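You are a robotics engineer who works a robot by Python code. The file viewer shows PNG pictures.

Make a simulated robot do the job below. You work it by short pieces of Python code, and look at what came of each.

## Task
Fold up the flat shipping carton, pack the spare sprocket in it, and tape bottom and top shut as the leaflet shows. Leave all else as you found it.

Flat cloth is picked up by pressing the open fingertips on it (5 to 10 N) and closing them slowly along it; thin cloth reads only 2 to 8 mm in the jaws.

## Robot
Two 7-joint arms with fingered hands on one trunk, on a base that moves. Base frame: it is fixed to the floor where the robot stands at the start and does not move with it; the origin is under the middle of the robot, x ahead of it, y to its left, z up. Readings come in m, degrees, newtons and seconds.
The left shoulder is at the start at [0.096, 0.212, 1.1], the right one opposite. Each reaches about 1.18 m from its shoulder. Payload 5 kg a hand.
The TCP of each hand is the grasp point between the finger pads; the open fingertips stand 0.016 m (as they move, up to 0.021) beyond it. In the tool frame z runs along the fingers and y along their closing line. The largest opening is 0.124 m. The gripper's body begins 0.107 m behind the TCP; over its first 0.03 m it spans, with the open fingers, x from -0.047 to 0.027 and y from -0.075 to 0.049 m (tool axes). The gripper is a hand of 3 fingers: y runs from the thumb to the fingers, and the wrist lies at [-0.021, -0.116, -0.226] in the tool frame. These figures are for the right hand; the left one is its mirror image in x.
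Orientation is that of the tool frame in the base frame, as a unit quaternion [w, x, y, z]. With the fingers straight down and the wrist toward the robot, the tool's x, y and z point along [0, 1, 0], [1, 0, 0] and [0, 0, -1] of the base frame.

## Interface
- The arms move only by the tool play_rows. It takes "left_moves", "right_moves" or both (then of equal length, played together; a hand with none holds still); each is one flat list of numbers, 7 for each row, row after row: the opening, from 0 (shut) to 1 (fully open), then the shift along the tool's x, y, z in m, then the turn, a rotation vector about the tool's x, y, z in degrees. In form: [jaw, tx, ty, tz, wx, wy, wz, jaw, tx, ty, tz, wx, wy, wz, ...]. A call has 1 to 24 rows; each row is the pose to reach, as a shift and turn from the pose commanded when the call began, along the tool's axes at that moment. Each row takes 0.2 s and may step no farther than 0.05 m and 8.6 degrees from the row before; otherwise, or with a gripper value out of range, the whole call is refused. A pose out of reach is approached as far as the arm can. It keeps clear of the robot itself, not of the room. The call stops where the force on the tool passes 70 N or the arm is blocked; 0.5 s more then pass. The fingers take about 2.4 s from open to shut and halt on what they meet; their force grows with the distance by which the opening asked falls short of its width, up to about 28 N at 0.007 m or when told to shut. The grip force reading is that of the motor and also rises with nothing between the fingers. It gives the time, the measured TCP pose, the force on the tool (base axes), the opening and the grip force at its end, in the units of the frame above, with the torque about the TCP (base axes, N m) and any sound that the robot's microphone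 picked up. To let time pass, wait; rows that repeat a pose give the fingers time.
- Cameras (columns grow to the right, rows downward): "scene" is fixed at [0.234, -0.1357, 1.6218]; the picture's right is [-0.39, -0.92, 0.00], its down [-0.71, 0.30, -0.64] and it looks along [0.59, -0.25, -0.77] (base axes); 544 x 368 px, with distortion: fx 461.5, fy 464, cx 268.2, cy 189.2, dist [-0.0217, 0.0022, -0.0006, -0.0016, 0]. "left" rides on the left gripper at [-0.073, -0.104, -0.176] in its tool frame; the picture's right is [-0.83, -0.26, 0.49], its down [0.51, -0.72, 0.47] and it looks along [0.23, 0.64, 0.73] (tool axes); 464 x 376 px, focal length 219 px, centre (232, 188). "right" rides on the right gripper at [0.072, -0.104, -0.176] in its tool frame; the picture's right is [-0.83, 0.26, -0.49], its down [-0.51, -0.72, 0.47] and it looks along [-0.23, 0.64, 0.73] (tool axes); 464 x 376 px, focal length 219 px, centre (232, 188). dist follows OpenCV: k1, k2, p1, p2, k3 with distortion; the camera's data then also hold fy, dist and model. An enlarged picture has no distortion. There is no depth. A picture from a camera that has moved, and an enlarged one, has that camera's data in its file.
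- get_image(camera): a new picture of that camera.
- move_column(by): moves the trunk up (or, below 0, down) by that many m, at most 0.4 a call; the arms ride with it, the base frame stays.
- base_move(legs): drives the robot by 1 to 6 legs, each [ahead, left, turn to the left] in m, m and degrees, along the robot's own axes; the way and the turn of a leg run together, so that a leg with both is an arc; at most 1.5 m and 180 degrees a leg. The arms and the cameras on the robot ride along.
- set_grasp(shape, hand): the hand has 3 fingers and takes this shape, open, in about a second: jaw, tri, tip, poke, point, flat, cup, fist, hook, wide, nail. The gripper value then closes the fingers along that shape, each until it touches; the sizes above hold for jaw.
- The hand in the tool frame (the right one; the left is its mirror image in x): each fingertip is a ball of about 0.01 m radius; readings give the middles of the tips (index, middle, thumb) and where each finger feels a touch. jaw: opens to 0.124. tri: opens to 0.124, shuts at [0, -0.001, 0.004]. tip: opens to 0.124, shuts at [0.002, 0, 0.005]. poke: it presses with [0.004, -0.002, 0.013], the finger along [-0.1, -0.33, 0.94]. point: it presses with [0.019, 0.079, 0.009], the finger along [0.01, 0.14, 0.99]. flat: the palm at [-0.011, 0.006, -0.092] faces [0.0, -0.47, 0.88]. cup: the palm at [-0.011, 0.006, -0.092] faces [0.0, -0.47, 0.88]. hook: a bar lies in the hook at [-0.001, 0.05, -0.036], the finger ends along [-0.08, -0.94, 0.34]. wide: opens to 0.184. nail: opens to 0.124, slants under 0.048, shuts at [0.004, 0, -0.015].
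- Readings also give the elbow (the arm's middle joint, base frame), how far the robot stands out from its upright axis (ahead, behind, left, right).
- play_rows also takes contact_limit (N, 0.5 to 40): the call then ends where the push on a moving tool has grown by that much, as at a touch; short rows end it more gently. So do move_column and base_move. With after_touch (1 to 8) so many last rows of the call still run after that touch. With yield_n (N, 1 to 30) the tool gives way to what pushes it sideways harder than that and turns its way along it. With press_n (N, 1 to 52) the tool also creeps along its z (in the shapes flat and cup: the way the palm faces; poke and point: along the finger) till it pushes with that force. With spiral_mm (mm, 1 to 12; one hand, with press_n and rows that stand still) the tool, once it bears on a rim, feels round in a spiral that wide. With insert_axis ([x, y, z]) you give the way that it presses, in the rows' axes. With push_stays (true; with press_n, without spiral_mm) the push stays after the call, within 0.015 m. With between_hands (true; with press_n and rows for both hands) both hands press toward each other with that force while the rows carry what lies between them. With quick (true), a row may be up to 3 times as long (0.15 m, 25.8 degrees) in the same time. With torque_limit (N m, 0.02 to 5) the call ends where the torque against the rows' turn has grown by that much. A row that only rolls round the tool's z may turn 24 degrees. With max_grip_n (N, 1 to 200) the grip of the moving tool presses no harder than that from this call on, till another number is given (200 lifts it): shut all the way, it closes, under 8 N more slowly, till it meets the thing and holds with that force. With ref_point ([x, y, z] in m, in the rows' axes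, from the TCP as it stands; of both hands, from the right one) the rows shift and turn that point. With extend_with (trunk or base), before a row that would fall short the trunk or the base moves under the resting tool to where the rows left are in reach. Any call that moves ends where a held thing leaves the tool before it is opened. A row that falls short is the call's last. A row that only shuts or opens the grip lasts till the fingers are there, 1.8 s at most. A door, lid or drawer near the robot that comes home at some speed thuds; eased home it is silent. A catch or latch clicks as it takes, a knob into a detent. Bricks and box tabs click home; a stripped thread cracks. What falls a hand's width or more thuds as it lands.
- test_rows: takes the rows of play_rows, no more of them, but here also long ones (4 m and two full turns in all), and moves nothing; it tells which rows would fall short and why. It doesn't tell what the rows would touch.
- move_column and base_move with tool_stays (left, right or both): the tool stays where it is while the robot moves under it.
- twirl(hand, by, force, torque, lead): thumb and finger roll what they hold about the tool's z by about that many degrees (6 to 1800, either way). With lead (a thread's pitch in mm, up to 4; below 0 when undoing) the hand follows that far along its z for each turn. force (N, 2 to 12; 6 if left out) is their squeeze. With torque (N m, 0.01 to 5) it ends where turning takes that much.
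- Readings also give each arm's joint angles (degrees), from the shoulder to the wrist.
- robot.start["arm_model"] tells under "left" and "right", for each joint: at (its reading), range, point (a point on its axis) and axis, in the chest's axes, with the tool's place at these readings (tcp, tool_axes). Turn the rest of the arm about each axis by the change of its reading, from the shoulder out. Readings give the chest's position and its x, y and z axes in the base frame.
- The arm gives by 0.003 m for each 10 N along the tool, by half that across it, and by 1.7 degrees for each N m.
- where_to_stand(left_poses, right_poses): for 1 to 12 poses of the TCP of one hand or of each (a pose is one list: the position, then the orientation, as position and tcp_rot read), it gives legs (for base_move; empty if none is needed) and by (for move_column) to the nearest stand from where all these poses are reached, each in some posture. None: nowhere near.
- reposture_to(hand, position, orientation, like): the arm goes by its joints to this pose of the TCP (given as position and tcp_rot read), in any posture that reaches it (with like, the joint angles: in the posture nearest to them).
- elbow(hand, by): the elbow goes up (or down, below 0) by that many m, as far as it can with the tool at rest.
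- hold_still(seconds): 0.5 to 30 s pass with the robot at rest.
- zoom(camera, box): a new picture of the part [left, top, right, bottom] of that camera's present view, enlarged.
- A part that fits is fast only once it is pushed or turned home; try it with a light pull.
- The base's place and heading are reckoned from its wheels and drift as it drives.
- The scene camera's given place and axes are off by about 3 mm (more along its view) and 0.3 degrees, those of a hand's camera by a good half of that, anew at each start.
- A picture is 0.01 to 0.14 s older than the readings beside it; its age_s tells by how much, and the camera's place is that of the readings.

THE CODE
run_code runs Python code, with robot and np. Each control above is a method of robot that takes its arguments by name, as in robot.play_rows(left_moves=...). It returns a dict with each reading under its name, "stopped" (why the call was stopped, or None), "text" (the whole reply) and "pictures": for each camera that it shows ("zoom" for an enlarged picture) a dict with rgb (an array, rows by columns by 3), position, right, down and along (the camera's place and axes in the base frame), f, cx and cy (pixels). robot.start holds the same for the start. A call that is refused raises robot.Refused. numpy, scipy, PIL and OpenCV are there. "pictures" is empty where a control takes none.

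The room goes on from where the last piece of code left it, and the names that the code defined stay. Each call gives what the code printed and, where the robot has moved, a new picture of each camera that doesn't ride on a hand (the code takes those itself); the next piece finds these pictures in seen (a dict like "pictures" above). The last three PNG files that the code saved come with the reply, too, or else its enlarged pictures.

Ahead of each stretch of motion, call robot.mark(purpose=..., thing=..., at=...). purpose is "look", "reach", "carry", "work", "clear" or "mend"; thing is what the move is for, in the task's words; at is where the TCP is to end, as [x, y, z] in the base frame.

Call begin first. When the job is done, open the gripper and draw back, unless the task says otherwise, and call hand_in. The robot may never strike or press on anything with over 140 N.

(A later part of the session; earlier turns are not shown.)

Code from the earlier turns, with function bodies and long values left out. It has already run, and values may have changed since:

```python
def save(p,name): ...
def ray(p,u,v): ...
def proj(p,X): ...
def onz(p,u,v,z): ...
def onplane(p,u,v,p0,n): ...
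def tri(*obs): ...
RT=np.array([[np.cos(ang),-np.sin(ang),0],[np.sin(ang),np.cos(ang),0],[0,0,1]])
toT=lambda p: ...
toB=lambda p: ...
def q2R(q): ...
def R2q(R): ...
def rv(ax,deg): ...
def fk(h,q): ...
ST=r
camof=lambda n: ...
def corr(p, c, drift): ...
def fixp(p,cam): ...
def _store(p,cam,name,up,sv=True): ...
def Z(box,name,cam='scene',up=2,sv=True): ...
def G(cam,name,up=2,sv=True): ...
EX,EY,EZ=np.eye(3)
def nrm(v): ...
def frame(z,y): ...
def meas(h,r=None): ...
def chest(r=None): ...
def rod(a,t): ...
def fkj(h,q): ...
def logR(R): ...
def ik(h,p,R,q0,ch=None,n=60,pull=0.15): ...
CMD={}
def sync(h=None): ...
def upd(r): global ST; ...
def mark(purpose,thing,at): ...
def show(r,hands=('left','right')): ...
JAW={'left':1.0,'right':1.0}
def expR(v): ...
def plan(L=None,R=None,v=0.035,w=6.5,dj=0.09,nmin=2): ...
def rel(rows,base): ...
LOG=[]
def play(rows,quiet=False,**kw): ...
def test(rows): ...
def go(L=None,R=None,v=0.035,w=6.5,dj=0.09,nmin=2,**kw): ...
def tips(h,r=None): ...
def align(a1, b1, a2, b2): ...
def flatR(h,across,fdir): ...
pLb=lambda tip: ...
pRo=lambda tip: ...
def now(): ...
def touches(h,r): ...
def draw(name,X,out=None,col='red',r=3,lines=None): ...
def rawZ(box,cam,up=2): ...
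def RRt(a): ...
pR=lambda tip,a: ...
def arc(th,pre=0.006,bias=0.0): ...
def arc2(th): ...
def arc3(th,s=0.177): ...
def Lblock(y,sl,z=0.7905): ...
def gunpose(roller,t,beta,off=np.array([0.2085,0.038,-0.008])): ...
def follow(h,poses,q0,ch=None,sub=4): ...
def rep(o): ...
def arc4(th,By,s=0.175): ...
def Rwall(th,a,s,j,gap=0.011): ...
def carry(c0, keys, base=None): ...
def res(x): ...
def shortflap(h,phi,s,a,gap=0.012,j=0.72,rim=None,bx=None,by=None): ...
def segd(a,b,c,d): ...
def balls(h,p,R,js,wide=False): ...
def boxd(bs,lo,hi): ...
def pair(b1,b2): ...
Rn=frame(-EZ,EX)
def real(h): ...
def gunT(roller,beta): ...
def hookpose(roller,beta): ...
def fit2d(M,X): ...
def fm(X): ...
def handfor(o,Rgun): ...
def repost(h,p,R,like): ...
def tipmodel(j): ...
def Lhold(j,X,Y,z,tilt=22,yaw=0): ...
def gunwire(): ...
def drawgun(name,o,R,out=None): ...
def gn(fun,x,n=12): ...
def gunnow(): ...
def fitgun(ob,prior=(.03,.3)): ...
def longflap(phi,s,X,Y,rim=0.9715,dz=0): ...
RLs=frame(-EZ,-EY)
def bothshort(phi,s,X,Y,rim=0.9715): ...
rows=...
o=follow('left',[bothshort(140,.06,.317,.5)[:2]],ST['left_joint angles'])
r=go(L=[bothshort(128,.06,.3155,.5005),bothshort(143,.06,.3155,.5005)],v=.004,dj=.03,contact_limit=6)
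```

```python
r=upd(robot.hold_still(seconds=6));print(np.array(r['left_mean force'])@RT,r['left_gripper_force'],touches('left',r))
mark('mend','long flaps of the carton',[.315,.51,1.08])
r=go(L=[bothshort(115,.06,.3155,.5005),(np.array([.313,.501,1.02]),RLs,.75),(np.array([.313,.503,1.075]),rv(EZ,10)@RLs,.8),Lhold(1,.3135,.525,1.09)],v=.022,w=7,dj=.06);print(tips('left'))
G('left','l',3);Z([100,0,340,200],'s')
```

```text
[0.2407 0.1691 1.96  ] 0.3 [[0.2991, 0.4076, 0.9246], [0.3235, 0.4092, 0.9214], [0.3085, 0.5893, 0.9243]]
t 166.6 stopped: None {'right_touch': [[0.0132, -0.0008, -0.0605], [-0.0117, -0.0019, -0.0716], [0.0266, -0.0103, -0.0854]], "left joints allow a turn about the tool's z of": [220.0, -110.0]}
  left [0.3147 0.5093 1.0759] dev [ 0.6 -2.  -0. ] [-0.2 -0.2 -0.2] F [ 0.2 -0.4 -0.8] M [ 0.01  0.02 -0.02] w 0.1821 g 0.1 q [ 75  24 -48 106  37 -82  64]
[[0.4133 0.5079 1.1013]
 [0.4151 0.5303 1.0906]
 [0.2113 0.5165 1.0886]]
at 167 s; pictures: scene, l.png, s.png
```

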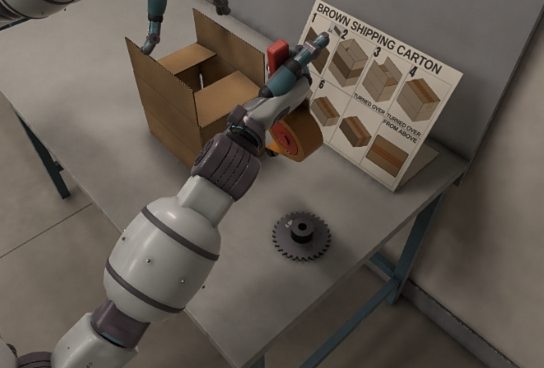

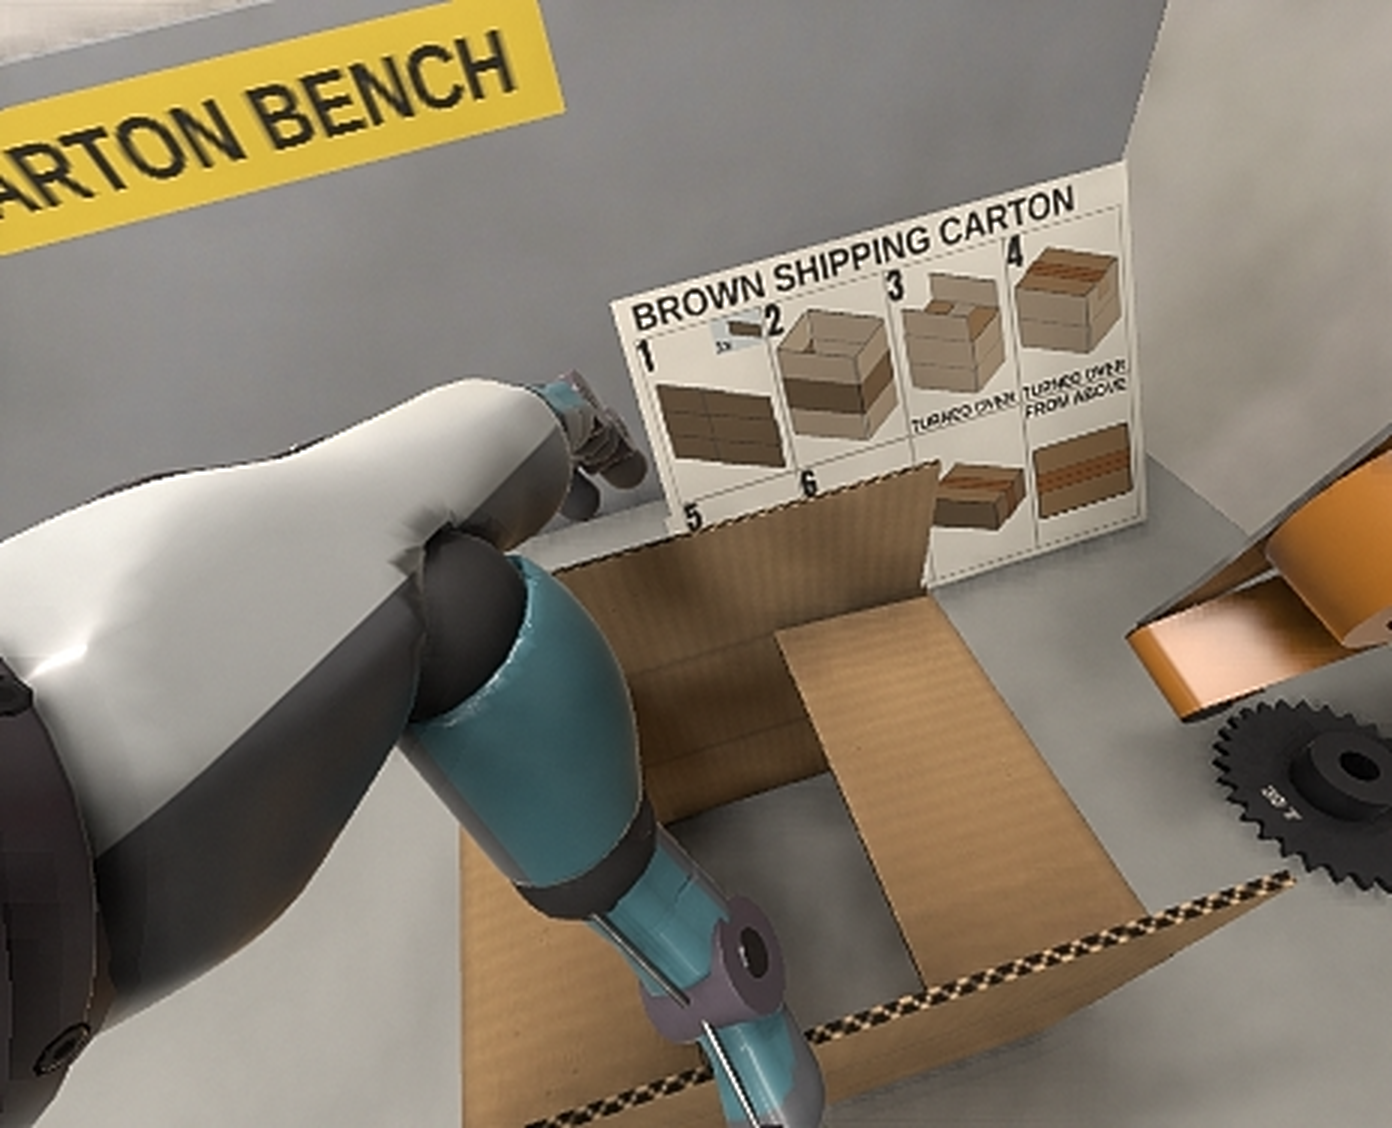

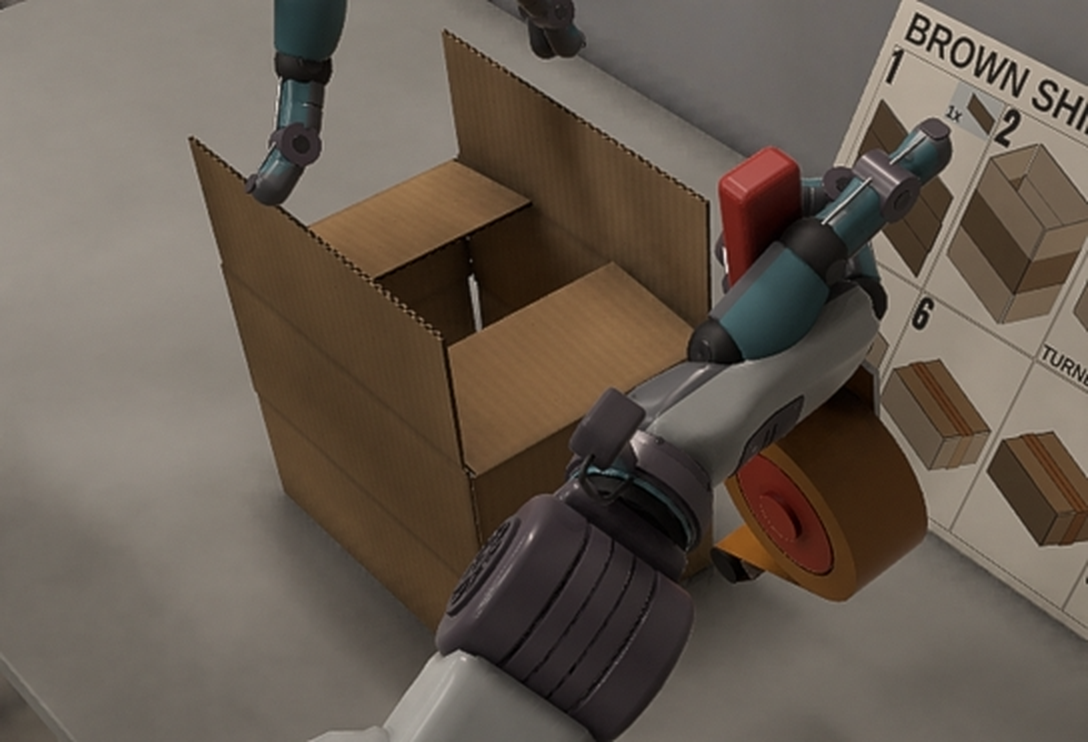

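```python
print('right flap corner',*tri(('l',775,633),('s',612,262)));print('left flap corner',onplane('s',531,203,[.4005,0,0],EX),onplane('s',458,160,[.404,0,0],EX))
print(tri(('l',938,462),('s',708,202)),tri(('l',1290,878),('s',441,338)))
print([onz('l',u,v,1.0625).round(4) for u,v in[(620,552),(560,1120),(900,1008)]],[onz('s',u,v,1.0625).round(4) for u,v in[(192,139),(445,32)]],onz('s',467,470,.972),onz('l',930,594,.972))
```

```text
right flap corner [0.3992 0.4587 0.9802] [0.0002 0.0002]
left flap corner [0.4005 0.5415 0.9816] [0.404  0.6266 0.972 ]
(array([0.4043, 0.3737, 1.0621]), array([0.0001, 0.0001])) (array([0.2199, 0.376 , 1.0631]), array([0.0001, 0.0001]))
[array([0.4075, 0.5217, 1.0625]), array([0.2237, 0.5707, 1.0625]), array([0.2219, 0.4827, 1.0625])] [array([0.2242, 0.6284, 1.0625]), array([0.4073, 0.6262, 1.0625])] [0.2216 0.374  0.972 ] [0.399  0.3701 0.972 ]
at 167 s; pictures: none, as the robot has not moved
```

```python
sync('left');mark('work','long flaps of the carton',longflap(45,.07,.314,.525)[0])
r=go(L=[Lhold(1,.315,.525,1.072),Lhold(1,.315,.525,1.0665),longflap(6,.093,.315,.525),longflap(16,.089,.3145,.525),longflap(30,.081,.314,.525)],v=.006,dj=.04,contact_limit=14);print(tips('left'),touches('left',r))
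G('left','l',2);Z([100,0,340,200],'s')
```

```text
t 169.4 stopped: stopped in row 11 (left hand): the held thing left the tool; the commanded pose is now the measured one {'left_touch': [None, [0.019, 0.0941, -0.0032], [0.0025, -0.0861, -0.0064]], 'right_touch': [[0.0133, -0.0007, -0.0598], [-0.0128, -0.0018, -0.0707], [0.0256, -0.0111, -0.085]], "left joints allow a turn about the tool's z of": [220.0, -110.0], 'stopped in row 11 (left hand)': 'the held thing left the tool; the commanded pose is now the measured one'}
  left [0.3137 0.5168 1.0624] dev [0. 0. 0.] [0. 0. 0.] F [-0.8 -0.6  1.3] M [ 0.    0.04 -0.01] w 0.1719 g 5.3 q [ 74  26 -48 106  36 -81  64]
[[0.4056 0.5139 1.0806]
 [0.4079 0.535  1.0724]
 [0.2187 0.5215 1.0702]] [None, [0.4079, 0.5358, 1.0631], [0.2275, 0.5214, 1.063]]
at 169 s; pictures: scene, l.png, s.png
```

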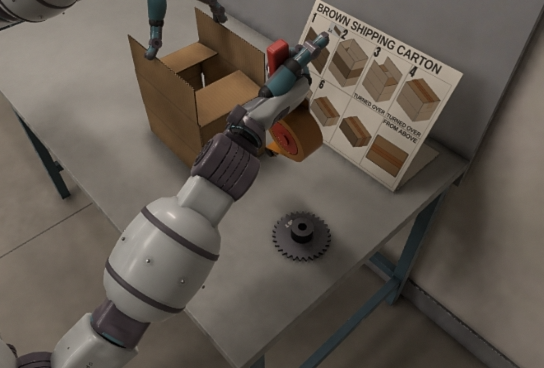

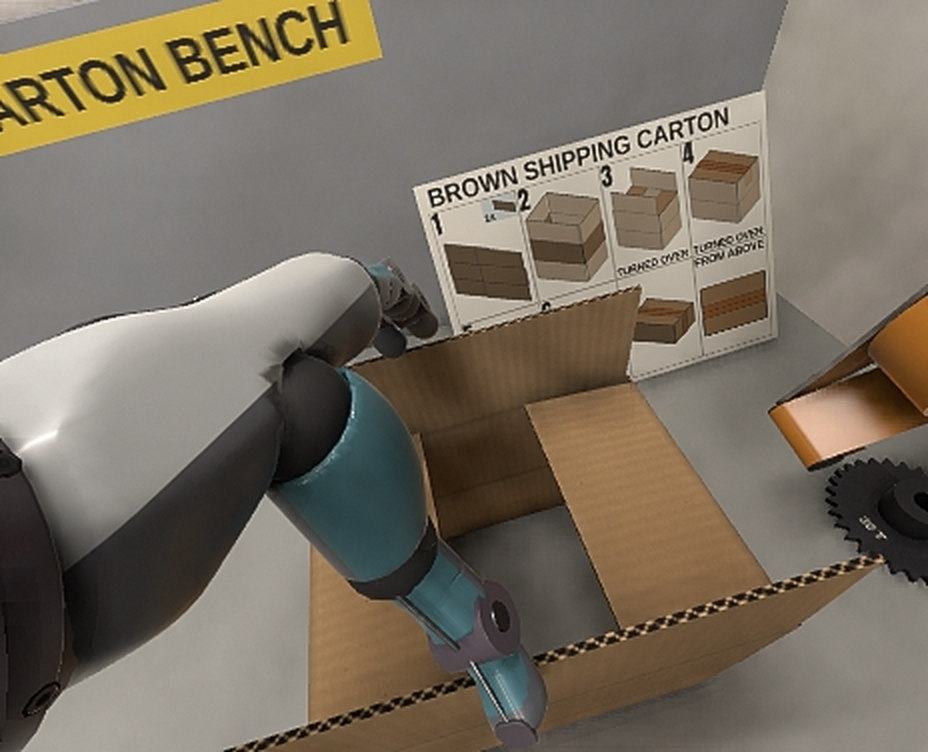

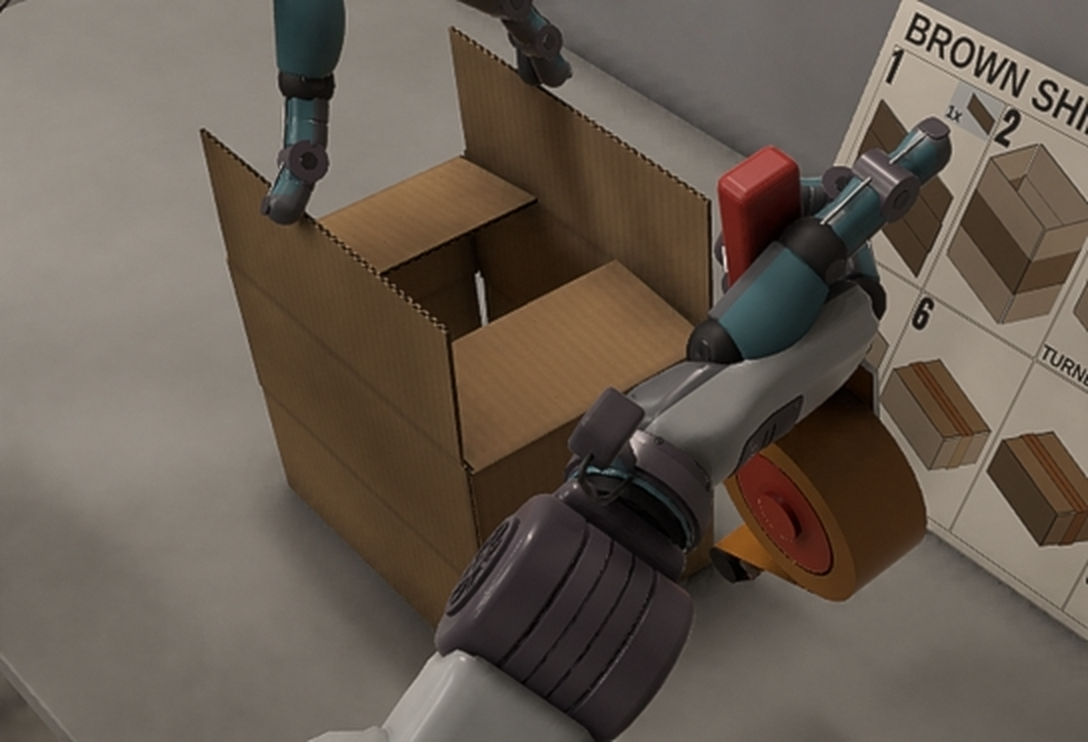

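```python
print([onz('l',u,v,1.0625).round(4) for u,v in[(430,342),(640,288),(400,706),(600,642),(880,560)]],[onz('s',u,v,1.0625).round(4) for u,v in[(203,130),(452,28),(710,200),(448,331)]])
def Lhold2(j,Xm,Y,zm,zt,tilt=22):
    m_,t_=tipmodel(j);R_=rv(EX,-tilt)@Rn;d=R_@(m_-t_);a=np.degrees(np.arctan2(d[2],d[0])-np.arcsin((zm-zt)/np.hypot(d[0],d[2])));R_=rv(EY,a)@R_
    return (np.array([Xm,Y,zm])-R_@m_,R_,j)
mark('mend','long flaps of the carton',Lhold2(1,.4225,.533,1.057,1.067)[0])
r=go(L=[Lhold2(1,.416,.533,1.081,1.083),Lhold2(1,.4235,.533,1.075,1.083),Lhold2(1,.4235,.533,1.060,1.078)],v=.006,w=2,dj=.03);print(tips('left'),touches('left',r))
r=go(L=[Lhold2(1,.4225,.533,1.054,1.060)],v=.004,w=1.5,contact_limit=8);print(tips('left'),touches('left',r))
G('left','l',2);Z([100,0,340,200],'s')
```

```text
[array([0.4128, 0.5138, 1.0625]), array([0.4044, 0.3734, 1.0625]), array([0.2312, 0.5623, 1.0625]), array([0.2297, 0.4871, 1.0625]), array([0.2252, 0.3786, 1.0625])] [array([0.2341, 0.6324, 1.0625]), array([0.4136, 0.6272, 1.0625]), array([0.4061, 0.374 , 1.0625]), array([0.2264, 0.3789, 1.0625])]
t 171.1 stopped: stopped in row 6 (left hand): the held thing left the tool; the commanded pose is now the measured one {'left_touch': [None, None, [0.0022, -0.0867, -0.0037]], 'right_touch': [[0.0133, -0.0013, -0.0604], [-0.0122, -0.0022, -0.0708], [0.0267, -0.0109, -0.0849]], "left joints allow a turn about the tool's z of": [220.0, -110.0], 'stopped in row 6 (left hand)': 'the held thing left the tool; the commanded pose is now the measured one'}
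  left [0.3142 0.5159 1.0647] dev [0. 0. 0.] [0. 0. 0.] F [-0.1 -0.5 -0.2] M [-0.    0.05 -0.02] w 0.1709 g 5.3 q [ 75  25 -48 106  36 -82  64]
[[0.4056 0.5126 1.0826]
 [0.407  0.5349 1.0731]
 [0.2204 0.5202 1.0716]] [None, None, [0.2274, 0.5192, 1.0631]]
t 173.3 stopped: stopped in row 8 (left hand): the force on the tool changed by as much as was asked; the commanded pose now lies on the row's line, as far along as the tool got {'left_touch': [None, None, [0.0029, -0.0911, -0.0175]], 'right_touch': [[0.0137, -0.0008, -0.0602], [-0.0119, -0.0021, -0.0715], [0.026, -0.0114, -0.085]], "left joints allow a turn about the tool's z of": [220.0, -110.0], 'stopped in row 8 (left hand)': "the force on the tool changed by as much as was asked; the commanded pose now lies on the row's line, as far along as the tool got"}
  left [0.3218 0.5108 1.0487] dev [0. 0. 0.] [0. 0. 0.] F [-0.3 -0.1  2.6] M [ 0.05  0.33 -0.08] w 0.1841 g 0.0 q [ 74  24 -48 103  38 -81  63]
[[0.4232 0.5103 1.0693]
 [0.423  0.5319 1.0595]
 [0.2179 0.5187 1.0667]] [None, None, [0.2307, 0.5206, 1.0638]]
at 173 s; pictures: scene, l.png, s.png
```

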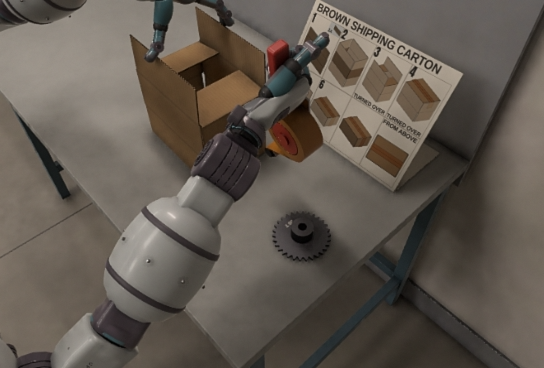

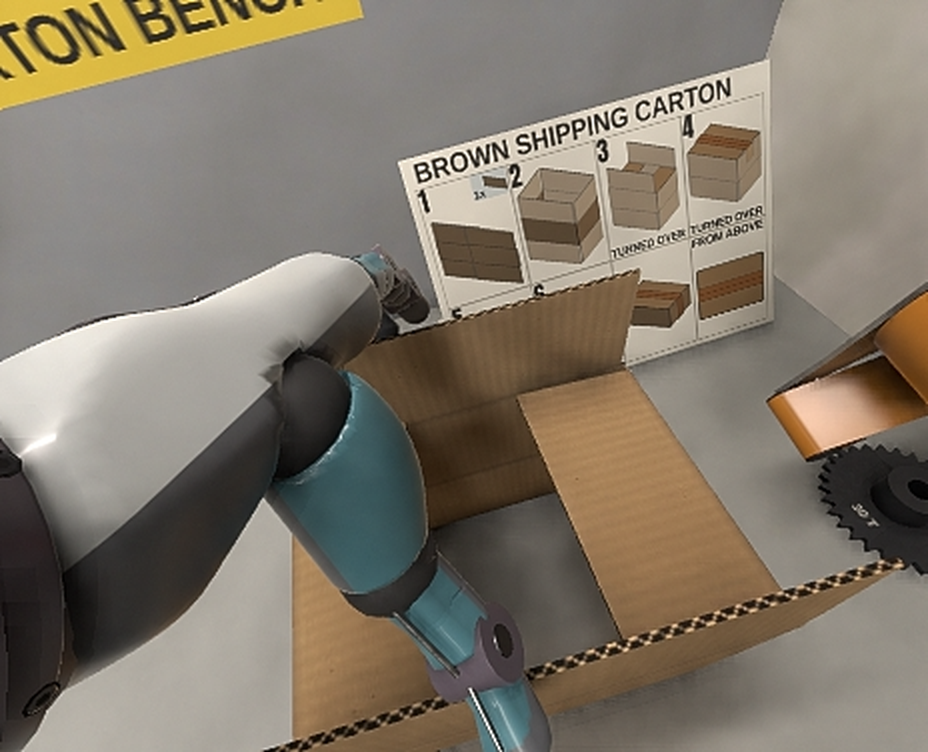

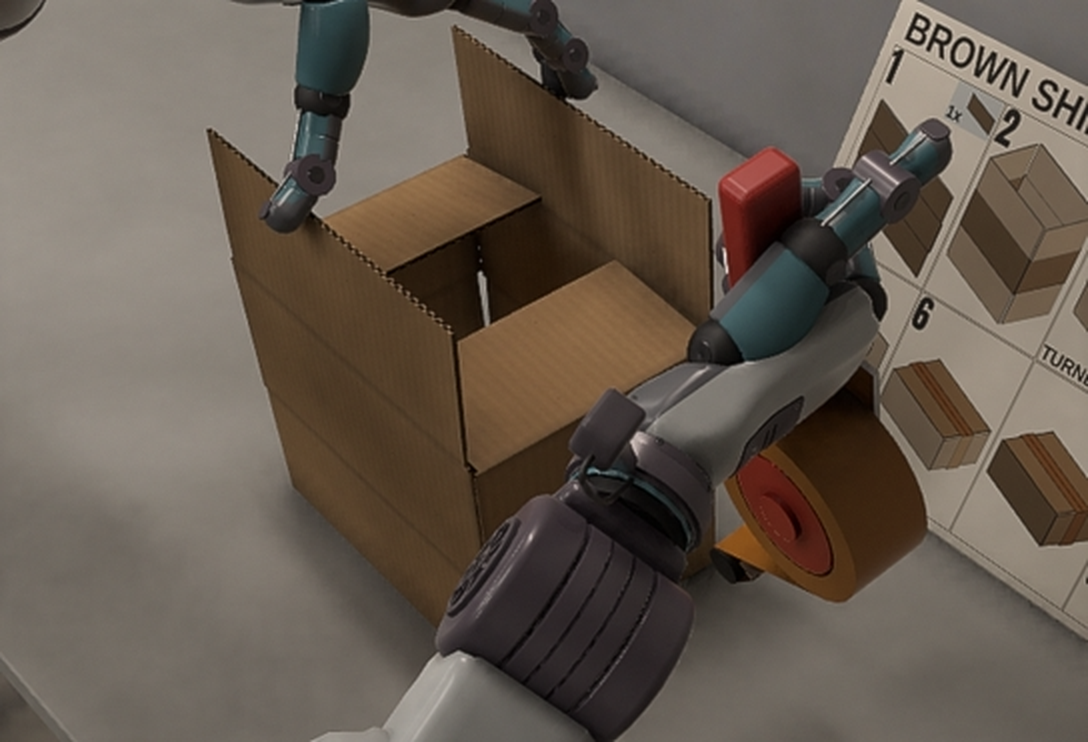

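```python
G('left','l1');G('right','r1');Z([60,60,360,280],'s1')
print(tips('left'));print(CMD['left'][0],meas('left')[0],JAW)
```

```text
[[0.4232 0.5103 1.0693]
 [0.423  0.5319 1.0595]
 [0.2179 0.5187 1.0667]]
[0.3218 0.5108 1.0487] [0.3218 0.5108 1.0487] {'left': 1.0, 'right': 0.0}
at 173 s; pictures: l1.png, r1.png, s1.png
```

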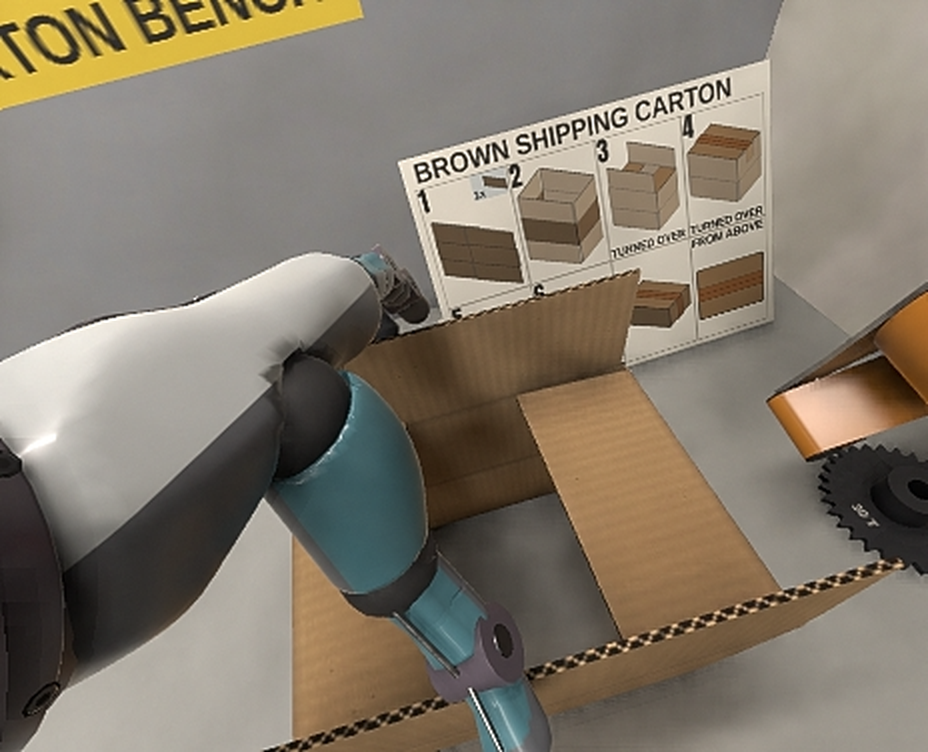

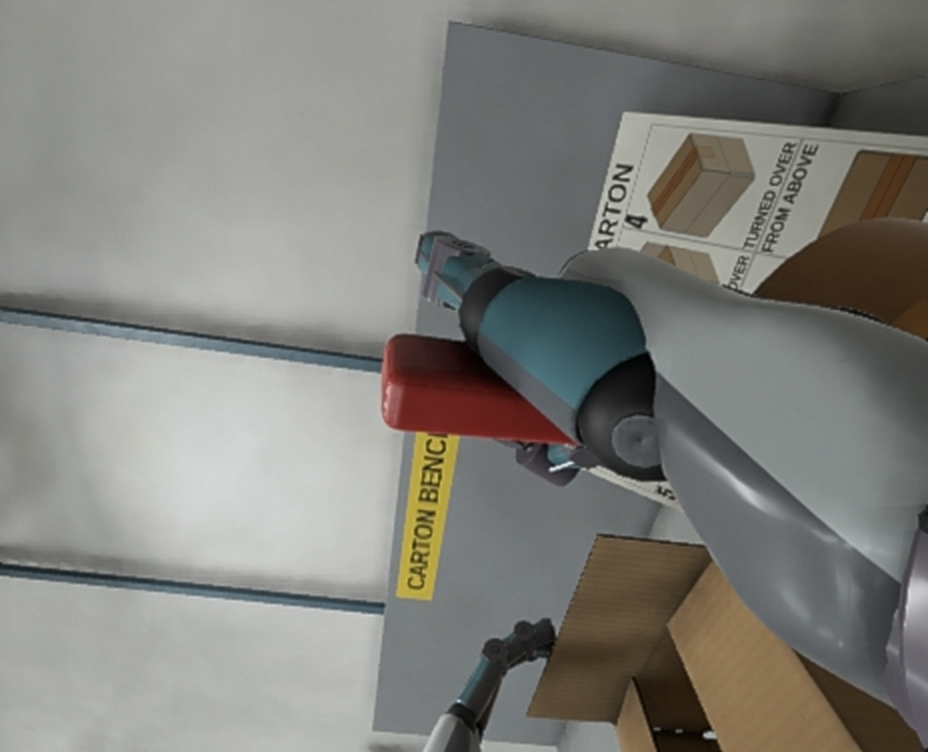

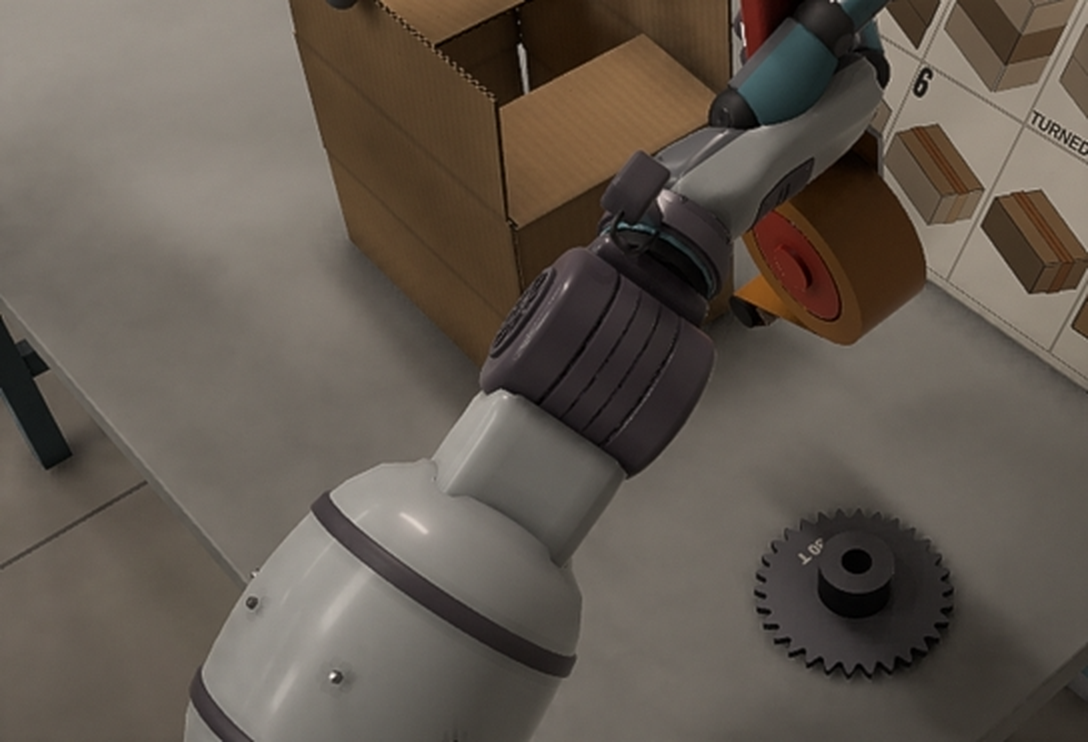

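```python
X0,Y0=0.3205,0.523
ws=[Lhold2(1.0,0.4225,0.531,1.054,1.059)]+[longflap(p,s,X0,Y0) for p,s in [(8,.083),(18,.081),(30,.078)]]
for p,R_,j in ws:
    m_,t_=tipmodel(j);print(round(j,3),p,(p+R_@m_).round(4),(p+R_@t_).round(4))
mark('work','long bottom flaps of the carton',ws[-1][0])
r=go(L=ws,v=0.01,w=3,dj=0.04)
print(tips('left'),touches('left',r))
G('left','l1');G('right','r1')
```

```text
1.0 [0.3213 0.5098 1.0424] [0.4225 0.531  1.054 ] [0.2197 0.5162 1.059 ]
0.885 [0.3207 0.5133 1.0513] [0.4114 0.5304 1.0554] [0.2296 0.5156 1.0554]
0.732 [0.3203 0.5165 1.0563] [0.3975 0.5304 1.0522] [0.2435 0.5156 1.0522]
0.567 [0.32   0.5177 1.0519] [0.3825 0.5304 1.045 ] [0.2585 0.5156 1.045 ]
t 176.2 stopped: None {'left_touch': [None, [0.0162, 0.0865, -0.0099], [0.002, -0.0777, -0.0166]], 'right_touch': [[0.0125, -0.0009, -0.0597], [-0.0116, -0.0025, -0.0708], [0.0257, -0.0094, -0.0845]], "left joints allow a turn about the tool's z of": [220.0, -110.0]}
  left [0.3186 0.5187 1.0528] dev [-1.5  1.   0.9] [ 0.2 -0.1  0.6] F [ 1.1 -0.9  8.6] M [0.1  0.48 0.  ] w 0.1706 g 4.9 q [ 73  26 -48 106  34 -80  64]
[[0.4091 0.5149 1.0722]
 [0.4124 0.5373 1.0639]
 [0.2228 0.5209 1.0586]] [None, [0.4044, 0.5383, 1.0622], [0.2399, 0.5259, 1.0618]]
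at 176 s; pictures: scene, l1.png, r1.png
```

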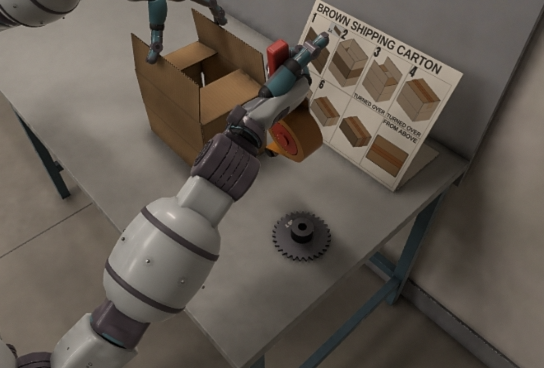

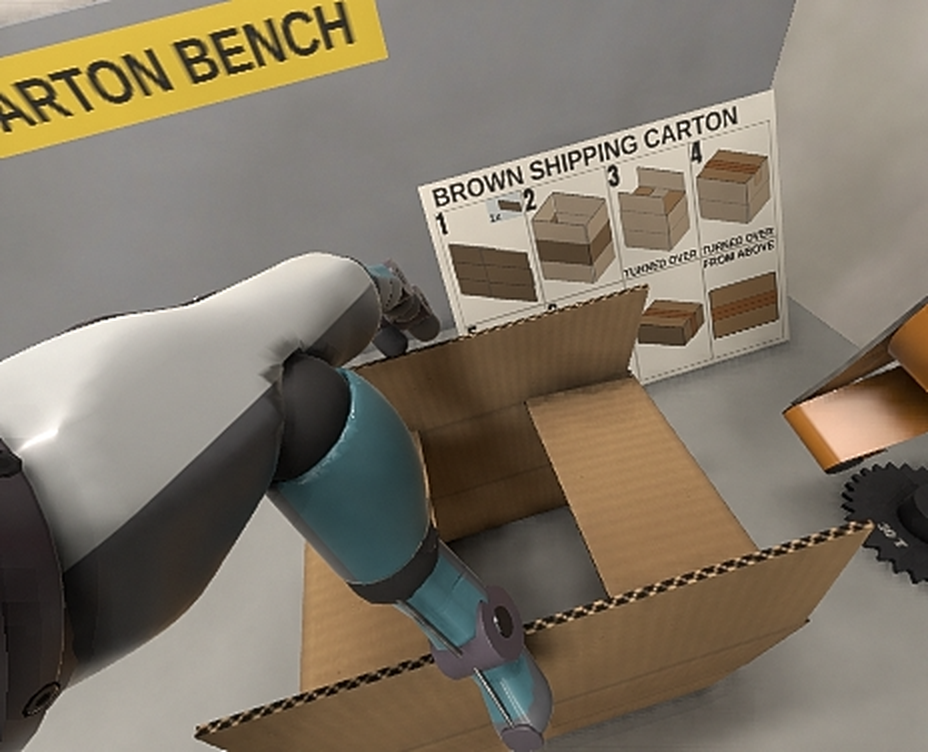

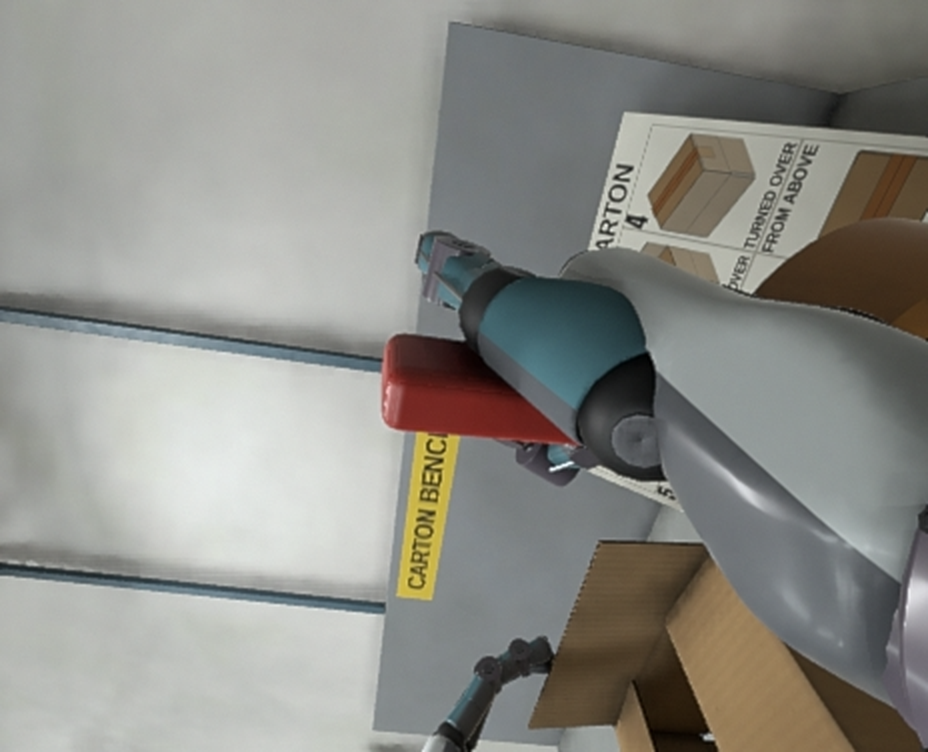

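```python
print(LOG[-1]);print(len(LOG))
import re
for i,t in enumerate(LOG):
    if 'no harder' in t or 'max_grip' in t: print(i,t[:200])
Z([250,130,350,220],'l2','left');Z([120,10,300,130],'s2')
```

```text
time: 176.2
left_position: [1.1173, -0.3251, 1.0528]
left_tcp_rot: [0.068, 0.967, 0.165, -0.18]
left_wrist_force: [-0.5, -1.3, 8.6]
left_moment: [0.48, 0.07, 0.0]
left_width: 0.1706
left_gripper_force: 4.9
left_shape: wide
left_fingertips: [[-0.0091, 0.0917, -0.0102], [0.0148, 0.0946, -0.0105], [-0.0018, -0.0951, -0.013]]
left_touch: [-, [0.0162, 0.0865, -0.0099], [0.002, -0.0777, -0.0166]]
left_joint angles: [73.2, 25.5, -48.2, 106.4, 33.8, -80.2, 64.4]
left_elbow: [1.4114, 0.1483, 1.0511]
right_position: [0.8879, -0.4164, 1.178]
right_tcp_rot: [-0.011, 0.545, -0.115, 0.83]
right_wrist_force: [0.3, 0.3, -3.9]
right_moment: [0.06, -0.31, -0.02]
right_width: 0.0032
right_gripper_force: 27.4
right_shape: hook
right_fingertips: [[0.0103, -0.0039, -0.0551], [-0.0141, -0.0045, -0.066], [0.0639, 0.0589, -0.0519]]
right_touch: [[0.0125, -0.0009, -0.0597], [-0.0116, -0.0025, -0.0708], [0.0257, -0.0094, -0.0845]]
right_joint angles: [34.4, 29.2, 1.6, 107.4, 73.7, -24.0, 77.6]
right_elbow: [0.5434, 0.1028, 0.9053]
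left joints allow a turn about the tool's z of: [220.0, -110.0]
trunk travel left (down, up): [-0.491, 0.072]
robot x, y, heading: [0.9087, 0.4239, -71.6]
stands out: [0.887, 0.26, 0.484, 0.543]
chest position: [0.9174, 0.3891, 1.3096]
chest axes: [[0.2955, -0.8869, -0.355], [0.9488, 0.316, 0.0003], [0.112, -0.3369, 0.9348]]
50
at 176 s; pictures: l2.png, s2.png
```

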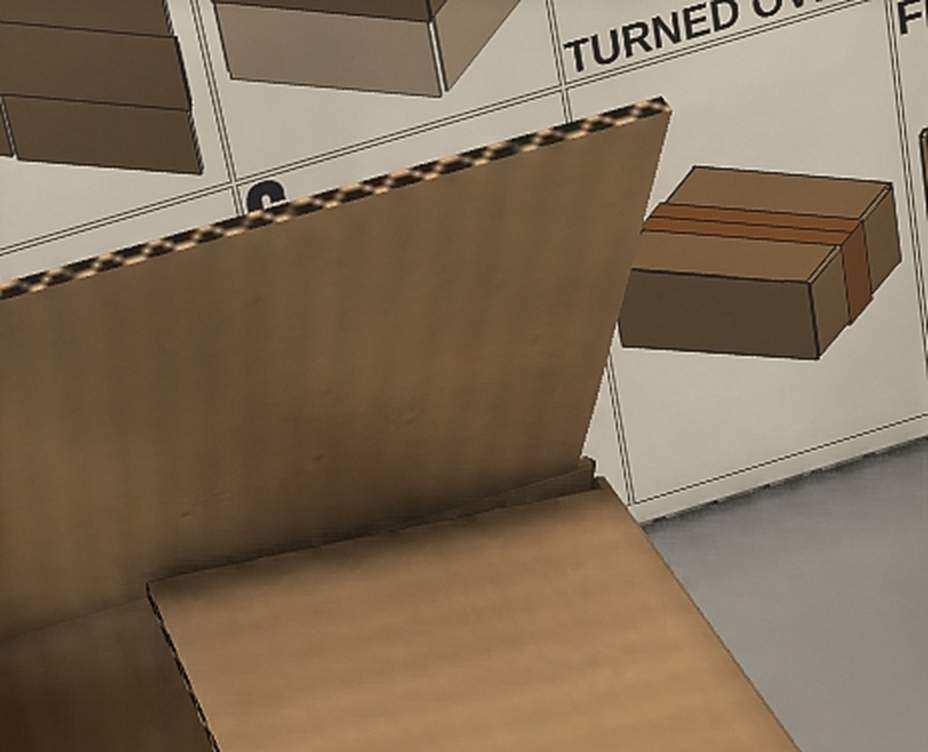

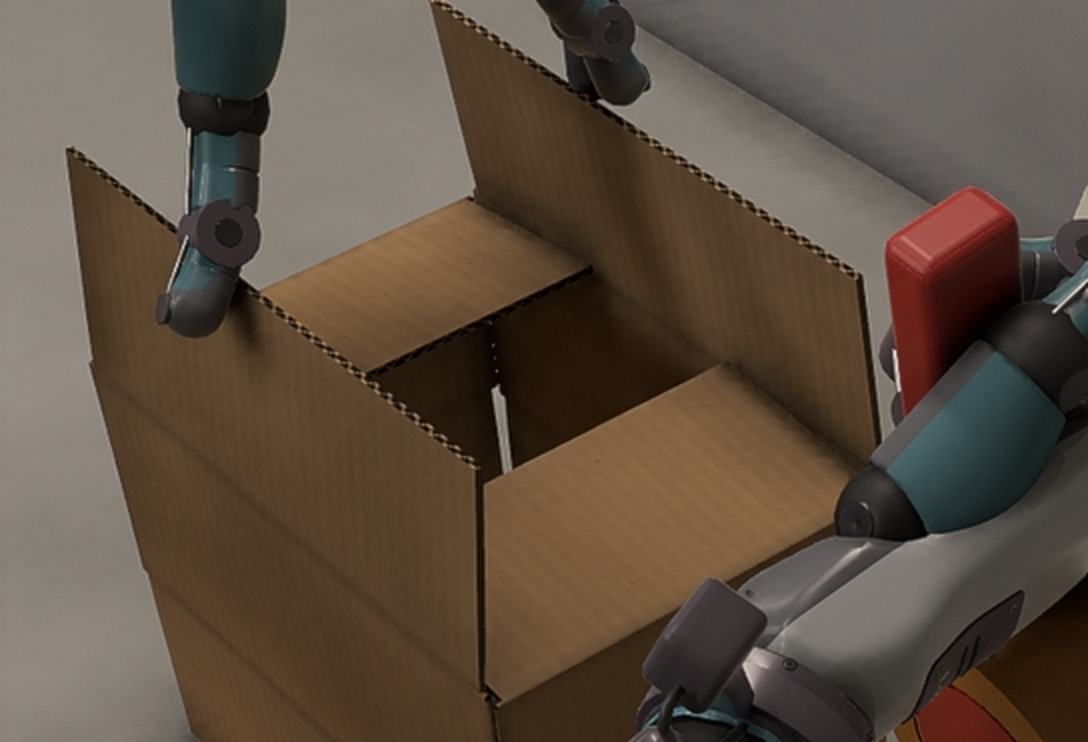

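```python
p,R_=meas('left');c=np.array([0.4124,0.5373,1.0639]);Q=rv(EY,2.6)
p1=c+Q@(p-c)+[0,0,-0.003];R1=Q@R_
print('thumb to',c+Q@(tips('left')[2]-c)+[0,0,-.003])
sync('left')
r=play({'left':[((p+p1)/2,rv(EY,1.3)@R_,.56),(p1,R1,.55),(p1,R1,.55),(p1,R1,.55)]})
print(tips('left'),touches('left',r))
```

```text
thumb to [0.2227 0.5209 1.0642]
t 177.3 stopped: None {'left_mean force': [-0.97, 0.37, 2.43], 'left_touch': [[-0.0057, 0.0865, -0.005], [0.0163, 0.0866, -0.0114], [0.0031, -0.0794, -0.0146]], 'right_mean force': [0.1, -0.01, -3.98], 'right_touch': [[0.0135, -0.0011, -0.0605], [-0.0118, -0.0013, -0.0709], [0.0254, -0.01, -0.085]], "left joints allow a turn about the tool's z of": [220.0, -110.0]}
  left [0.3186 0.52   1.0524] dev [ 0.4  1.3 -1.7] [ 0.  -0.6 -0.3] F [-0.1 -0.1  2.5] M [ 0.06 -0.02 -0.08] w 0.1705 g 5.1 q [ 74  25 -48 105  36 -81  64]
[[0.4097 0.5157 1.0687]
 [0.4138 0.5398 1.06  ]
 [0.2239 0.5229 1.0612]] [[0.4048, 0.5169, 1.0624], [0.4049, 0.5397, 1.0602], [0.2387, 0.5279, 1.0618]]
at 177 s; pictures: scene
```

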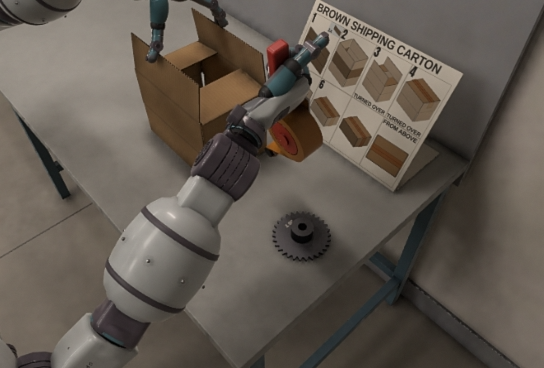

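```python
sync('left');p1,R1=CMD['left']
r=play({'left':[(p1+[0,0,.0005],R1,.6),(p1+[0,0,.001],R1,.6),(p1+[0,0,.0015],R1,.6)]},max_grip_n=14)
print(tips('left'),touches('left',r))
```

```text
t 178.1 stopped: None {'left_touch': [[-0.0067, 0.0859, -0.0063], [0.0154, 0.085, -0.0112], [0.0015, -0.0794, -0.015]], 'right_touch': [[0.0122, -0.001, -0.06], [-0.012, -0.0024, -0.0712], [0.0255, -0.0107, -0.0857]], "left joints allow a turn about the tool's z of": [220.0, -110.0]}
  left [0.3189 0.5199 1.0528] dev [ 0.3 -0.1 -1.1] [0. 0. 0.] F [-0.7 -0.9  2.8] M [ 0.01 -0.04  0.  ] w 0.1697 g 5.1 q [ 74  25 -48 105  36 -81  64]
[[0.4097 0.5152 1.0694]
 [0.414  0.5397 1.0604]
 [0.2234 0.523  1.061 ]] [[0.4044, 0.5164, 1.0644], [0.4035, 0.5387, 1.0607], [0.239, 0.5264, 1.0631]]
at 178 s; pictures: scene
```

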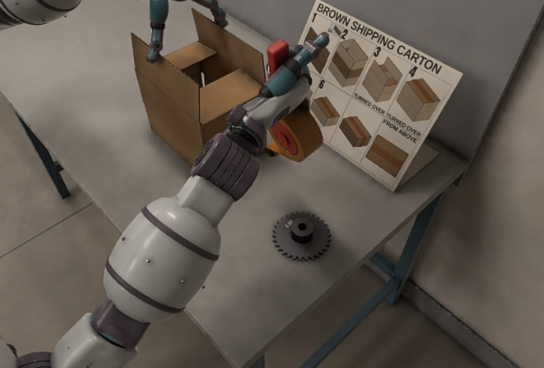

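```python
def fld(t,k):
    m=re.search('^'+re.escape(k)+r': (.*)$',t,re.M);return m.group(1) if m else None
for i,t in enumerate(LOG):
    if i<14: continue
    s='%d t%s'%(i,fld(t,'time'))
    for h in('left','right'):
        p=toT(eval(fld(t,h+'_position')));F=np.array(eval(fld(t,h+'_wrist_force')))@RT
        s+=' | %s F%s w%s g%s %s'%(p.round(3),F.round(1),fld(t,h+'_width'),fld(t,h+'_gripper_force'),fld(t,h+'_shape'))
    print(s)
Z([245,175,325,240],'l2','left');Z([150,35,240,100],'s2');Z([270,290,400,376],'r2','right')
```

```text
14 t56.2 | [0.196 0.83  0.98 ] F[-0.6  1.1  0.1] w0.0 g0.0 flat | [0.195 0.493 0.914] F[-0.3 -0.1  2. ] w0.0068 g0.1 jaw
15 t65.2 | [0.196 0.688 0.882] F[ 0.5 -0.5  0. ] w0.0894 g0.2 jaw | [0.199 0.349 0.876] F[-0.4  0.   0.3] w0.0505 g0.0 jaw
16 t67.6 | [0.197 0.681 0.876] F[-0.  11.3  0.2] w0.0886 g0.0 jaw | [0.201 0.383 0.877] F[ -0.  -11.4  -1.3] w0.0893 g0.1 jaw
17 t71.9 | [0.266 0.649 0.931] F[ 1.1  7.6 -0.7] w0.0893 g1.0 jaw | [0.266 0.351 0.935] F[ 0.1 -8.2 -1.4] w0.0864 g1.3 jaw
18 t73.3 | [0.297 0.649 0.925] F[ 0.1  8.3 -0.9] w0.0896 g0.7 jaw | [0.296 0.352 0.925] F[-0.2 -7.6  0.1] w0.0864 g0.5 jaw
19 t74.9 | [0.298 0.65  0.921] F[-0.2  1.2  0.2] w0.0899 g0.9 jaw | [0.295 0.352 0.923] F[ 0.1 -0.9 -0.4] w0.0873 g1.0 jaw
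20 t78.7 | [0.303 0.702 1.006] F[ 0.4 -0.4  0.8] w0.0912 g0.1 jaw | [0.306 0.3   1.005] F[-0.9  0.1 -0.6] w0.089 g0.2 jaw
21 t81.5 | [0.304 0.616 0.969] F[0.7 0.9 2.5] w0.0926 g0.0 jaw | [0.305 0.385 0.965] F[ 0.  -1.5  3.2] w0.0891 g0.2 jaw
22 t83.4 | [0.303 0.621 0.946] F[ 0.2 -0.2  3.4] w0.092 g0.0 jaw | [0.305 0.379 0.942] F[1.6 0.8 2.4] w0.0882 g0.1 jaw
23 t90.8 | [0.304 0.641 1.049] F[ 0.  -0.2 -0.9] w0.0915 g0.1 jaw | [0.305 0.362 1.049] F[ 0.3 -1.   0.1] w0.0883 g0.0 jaw
24 t94.5 | [0.307 0.482 1.171] F[ 0.4 -0.4  0. ] w0.1181 g0.0 jaw | [0.17  0.271 1.11 ] F[ 0.1 -0.3  0.1] w0.0684 g0.1 jaw
25 t100.9 | [0.309 0.596 1.171] F[ 0.8 -0.5 -0.5] w0.1181 g0.0 jaw | [0.205 0.858 0.883] F[-0.8 -0.  -0.1] w0.0684 g0.1 jaw
26 t102.6 | [0.309 0.596 1.171] F[ 0.5 -0.6 -0.1] w0.1181 g0.0 jaw | [0.196 0.898 0.813] F[ 0.1 -0.1  0.8] w0.0442 g0.0 jaw
27 t104.5 | [0.309 0.597 1.171] F[1.4 0.6 0.5] w0.1181 g0.1 jaw | [0.196 0.899 0.813] F[0.1 0.7 0. ] w0.017 g27.8 jaw
28 t106.2 | [0.31  0.597 1.171] F[-0.2  0.2  0.6] w0.1181 g0.2 jaw | [0.195 0.895 0.854] F[-0.1 -0.4 -4.9] w0.0165 g27.9 jaw
29 t109.5 | [0.31  0.597 1.171] F[0.3 0.4 0.7] w0.1181 g0.0 jaw | [0.114 0.465 0.854] F[-0.1 -0.1 -3.3] w0.0165 g27.7 jaw
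30 t112.9 | [0.309 0.596 1.171] F[-0.5  0.4 -0.3] w0.1181 g0.1 jaw | [ 0.127 -0.016  0.835] F[-0.1 -0.6 -1.6] w0.0145 g27.8 jaw
31 t114.4 | [0.309 0.596 1.171] F[ 0.2 -0.1 -0.6] w0.1181 g0.0 jaw | [ 0.126 -0.015  0.816] F[ 0.7 -0.2  0.1] w0.0141 g28.4 jaw
32 t115.0 | [0.309 0.596 1.172] F[-0.2  0.1 -0.9] w0.1181 g0.1 jaw | [ 0.127 -0.014  0.816] F[ 1.  -0.2 -1.2] w0.0169 g0.1 jaw
33 t117.1 | [0.31  0.596 1.172] F[ 0.9  0.1 -0.1] w0.1181 g0.1 jaw | [ 0.126 -0.074  0.936] F[1.6 0.3 0.2] w0.0691 g0.0 jaw
34 t126.9 | [0.309 0.596 1.17 ] F[-0.4  0.1  0. ] w0.1181 g0.1 jaw | [ 0.185 -0.046  0.786] F[ 0.1 -0.  -0.3] w0.0397 g0.0 hook
35 t128.6 | [0.309 0.596 1.17 ] F[ 0.1 -1.2 -1. ] w0.1181 g0.0 jaw | [ 0.196 -0.049  0.786] F[-0.1 -0.2 -0.8] w0.0397 g0.1 hook
36 t130.3 | [0.309 0.595 1.17 ] F[-0.1 -0.6  0.2] w0.1181 g0.0 jaw | [ 0.197 -0.049  0.786] F[-0.1 -0.1  0.8] w0.0128 g27.7 hook
37 t132.2 | [0.31  0.595 1.17 ] F[-0.5 -0.5  0. ] w0.1181 g0.1 jaw | [ 0.196 -0.05   0.826] F[-0.6  0.7 -4.1] w0.0052 g28.5 hook
38 t137.7 | [0.31  0.595 1.17 ] F[ 0.2  0.  -0.2] w0.1181 g0.1 jaw | [0.329 0.272 1.178] F[ 0.   0.1 -3.8] w0.0031 g27.9 hook
39 t140.5 | [0.31  0.512 1.07 ] F[-0.1 -0.3  0.1] w0.1838 g0.1 wide | [0.329 0.272 1.178] F[-0.5  0.7 -3.2] w0.0031 g28.5 hook
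40 t142.2 | [0.314 0.511 1.057] F[0.4 0.7 1.1] w0.1838 g0.0 wide | [0.329 0.272 1.178] F[-0.7 -0.4 -4.8] w0.0031 g27.7 hook
41 t145.5 | [0.308 0.52  1.054] F[-0.8  0.5 30.6] w0.1634 g4.6 wide | [0.327 0.272 1.179] F[ 0.3  0.1 -3.5] w0.0032 g28.3 hook
42 t147.9 | [0.312 0.511 1.102] F[ 0.2 -1.1 -0.5] w0.1469 g0.7 wide | [0.33  0.273 1.179] F[-0.6  0.  -3.6] w0.0032 g28.3 hook
43 t152.6 | [0.314 0.497 0.967] F[-0.3 -1.3  4.2] w0.1156 g4.8 wide | [0.33  0.273 1.179] F[-0.4 -0.6 -3.7] w0.0032 g27.9 hook
44 t155.5 | [0.314 0.499 0.93 ] F[0.7 0.9 3.3] w0.1544 g21.9 wide | [0.33  0.273 1.179] F[-0.6  0.1 -3.7] w0.0032 g28.4 hook
45 t166.6 | [0.315 0.509 1.076] F[ 0.2 -0.4 -0.8] w0.1821 g0.1 wide | [0.331 0.273 1.177] F[ 0.3 -0.  -4.3] w0.0032 g28.2 hook
46 t169.4 | [0.314 0.517 1.062] F[-0.8 -0.6  1.3] w0.1719 g5.3 wide | [0.33  0.273 1.178] F[ 0.2  0.2 -4.5] w0.0032 g28.0 hook
47 t171.1 | [0.314 0.516 1.065] F[-0.1 -0.5 -0.2] w0.1709 g5.3 wide | [0.33  0.273 1.177] F[-0.3 -0.4 -3.7] w0.0032 g28.2 hook
48 t173.3 | [0.322 0.511 1.049] F[-0.3 -0.1  2.6] w0.1841 g0.0 wide | [0.33  0.273 1.178] F[-0.4  0.4 -4. ] w0.0032 g27.9 hook
49 t176.2 | [0.319 0.519 1.053] F[ 1.1 -0.9  8.6] w0.1706 g4.9 wide | [0.328 0.272 1.178] F[-0.2  0.4 -3.9] w0.0032 g27.4 hook
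50 t177.3 | [0.319 0.52  1.052] F[-0.1 -0.1  2.5] w0.1705 g5.1 wide | [0.328 0.272 1.178] F[-0.6  0.3 -4.4] w0.0032 g27.9 hook
51 t178.1 | [0.319 0.52  1.053] F[-0.7 -0.9  2.8] w0.1697 g5.1 wide | [0.329 0.272 1.179] F[-0.2 -0.6 -3.6] w0.0032 g27.9 hook
at 178 s; pictures: l2.png, s2.png, r2.png
```

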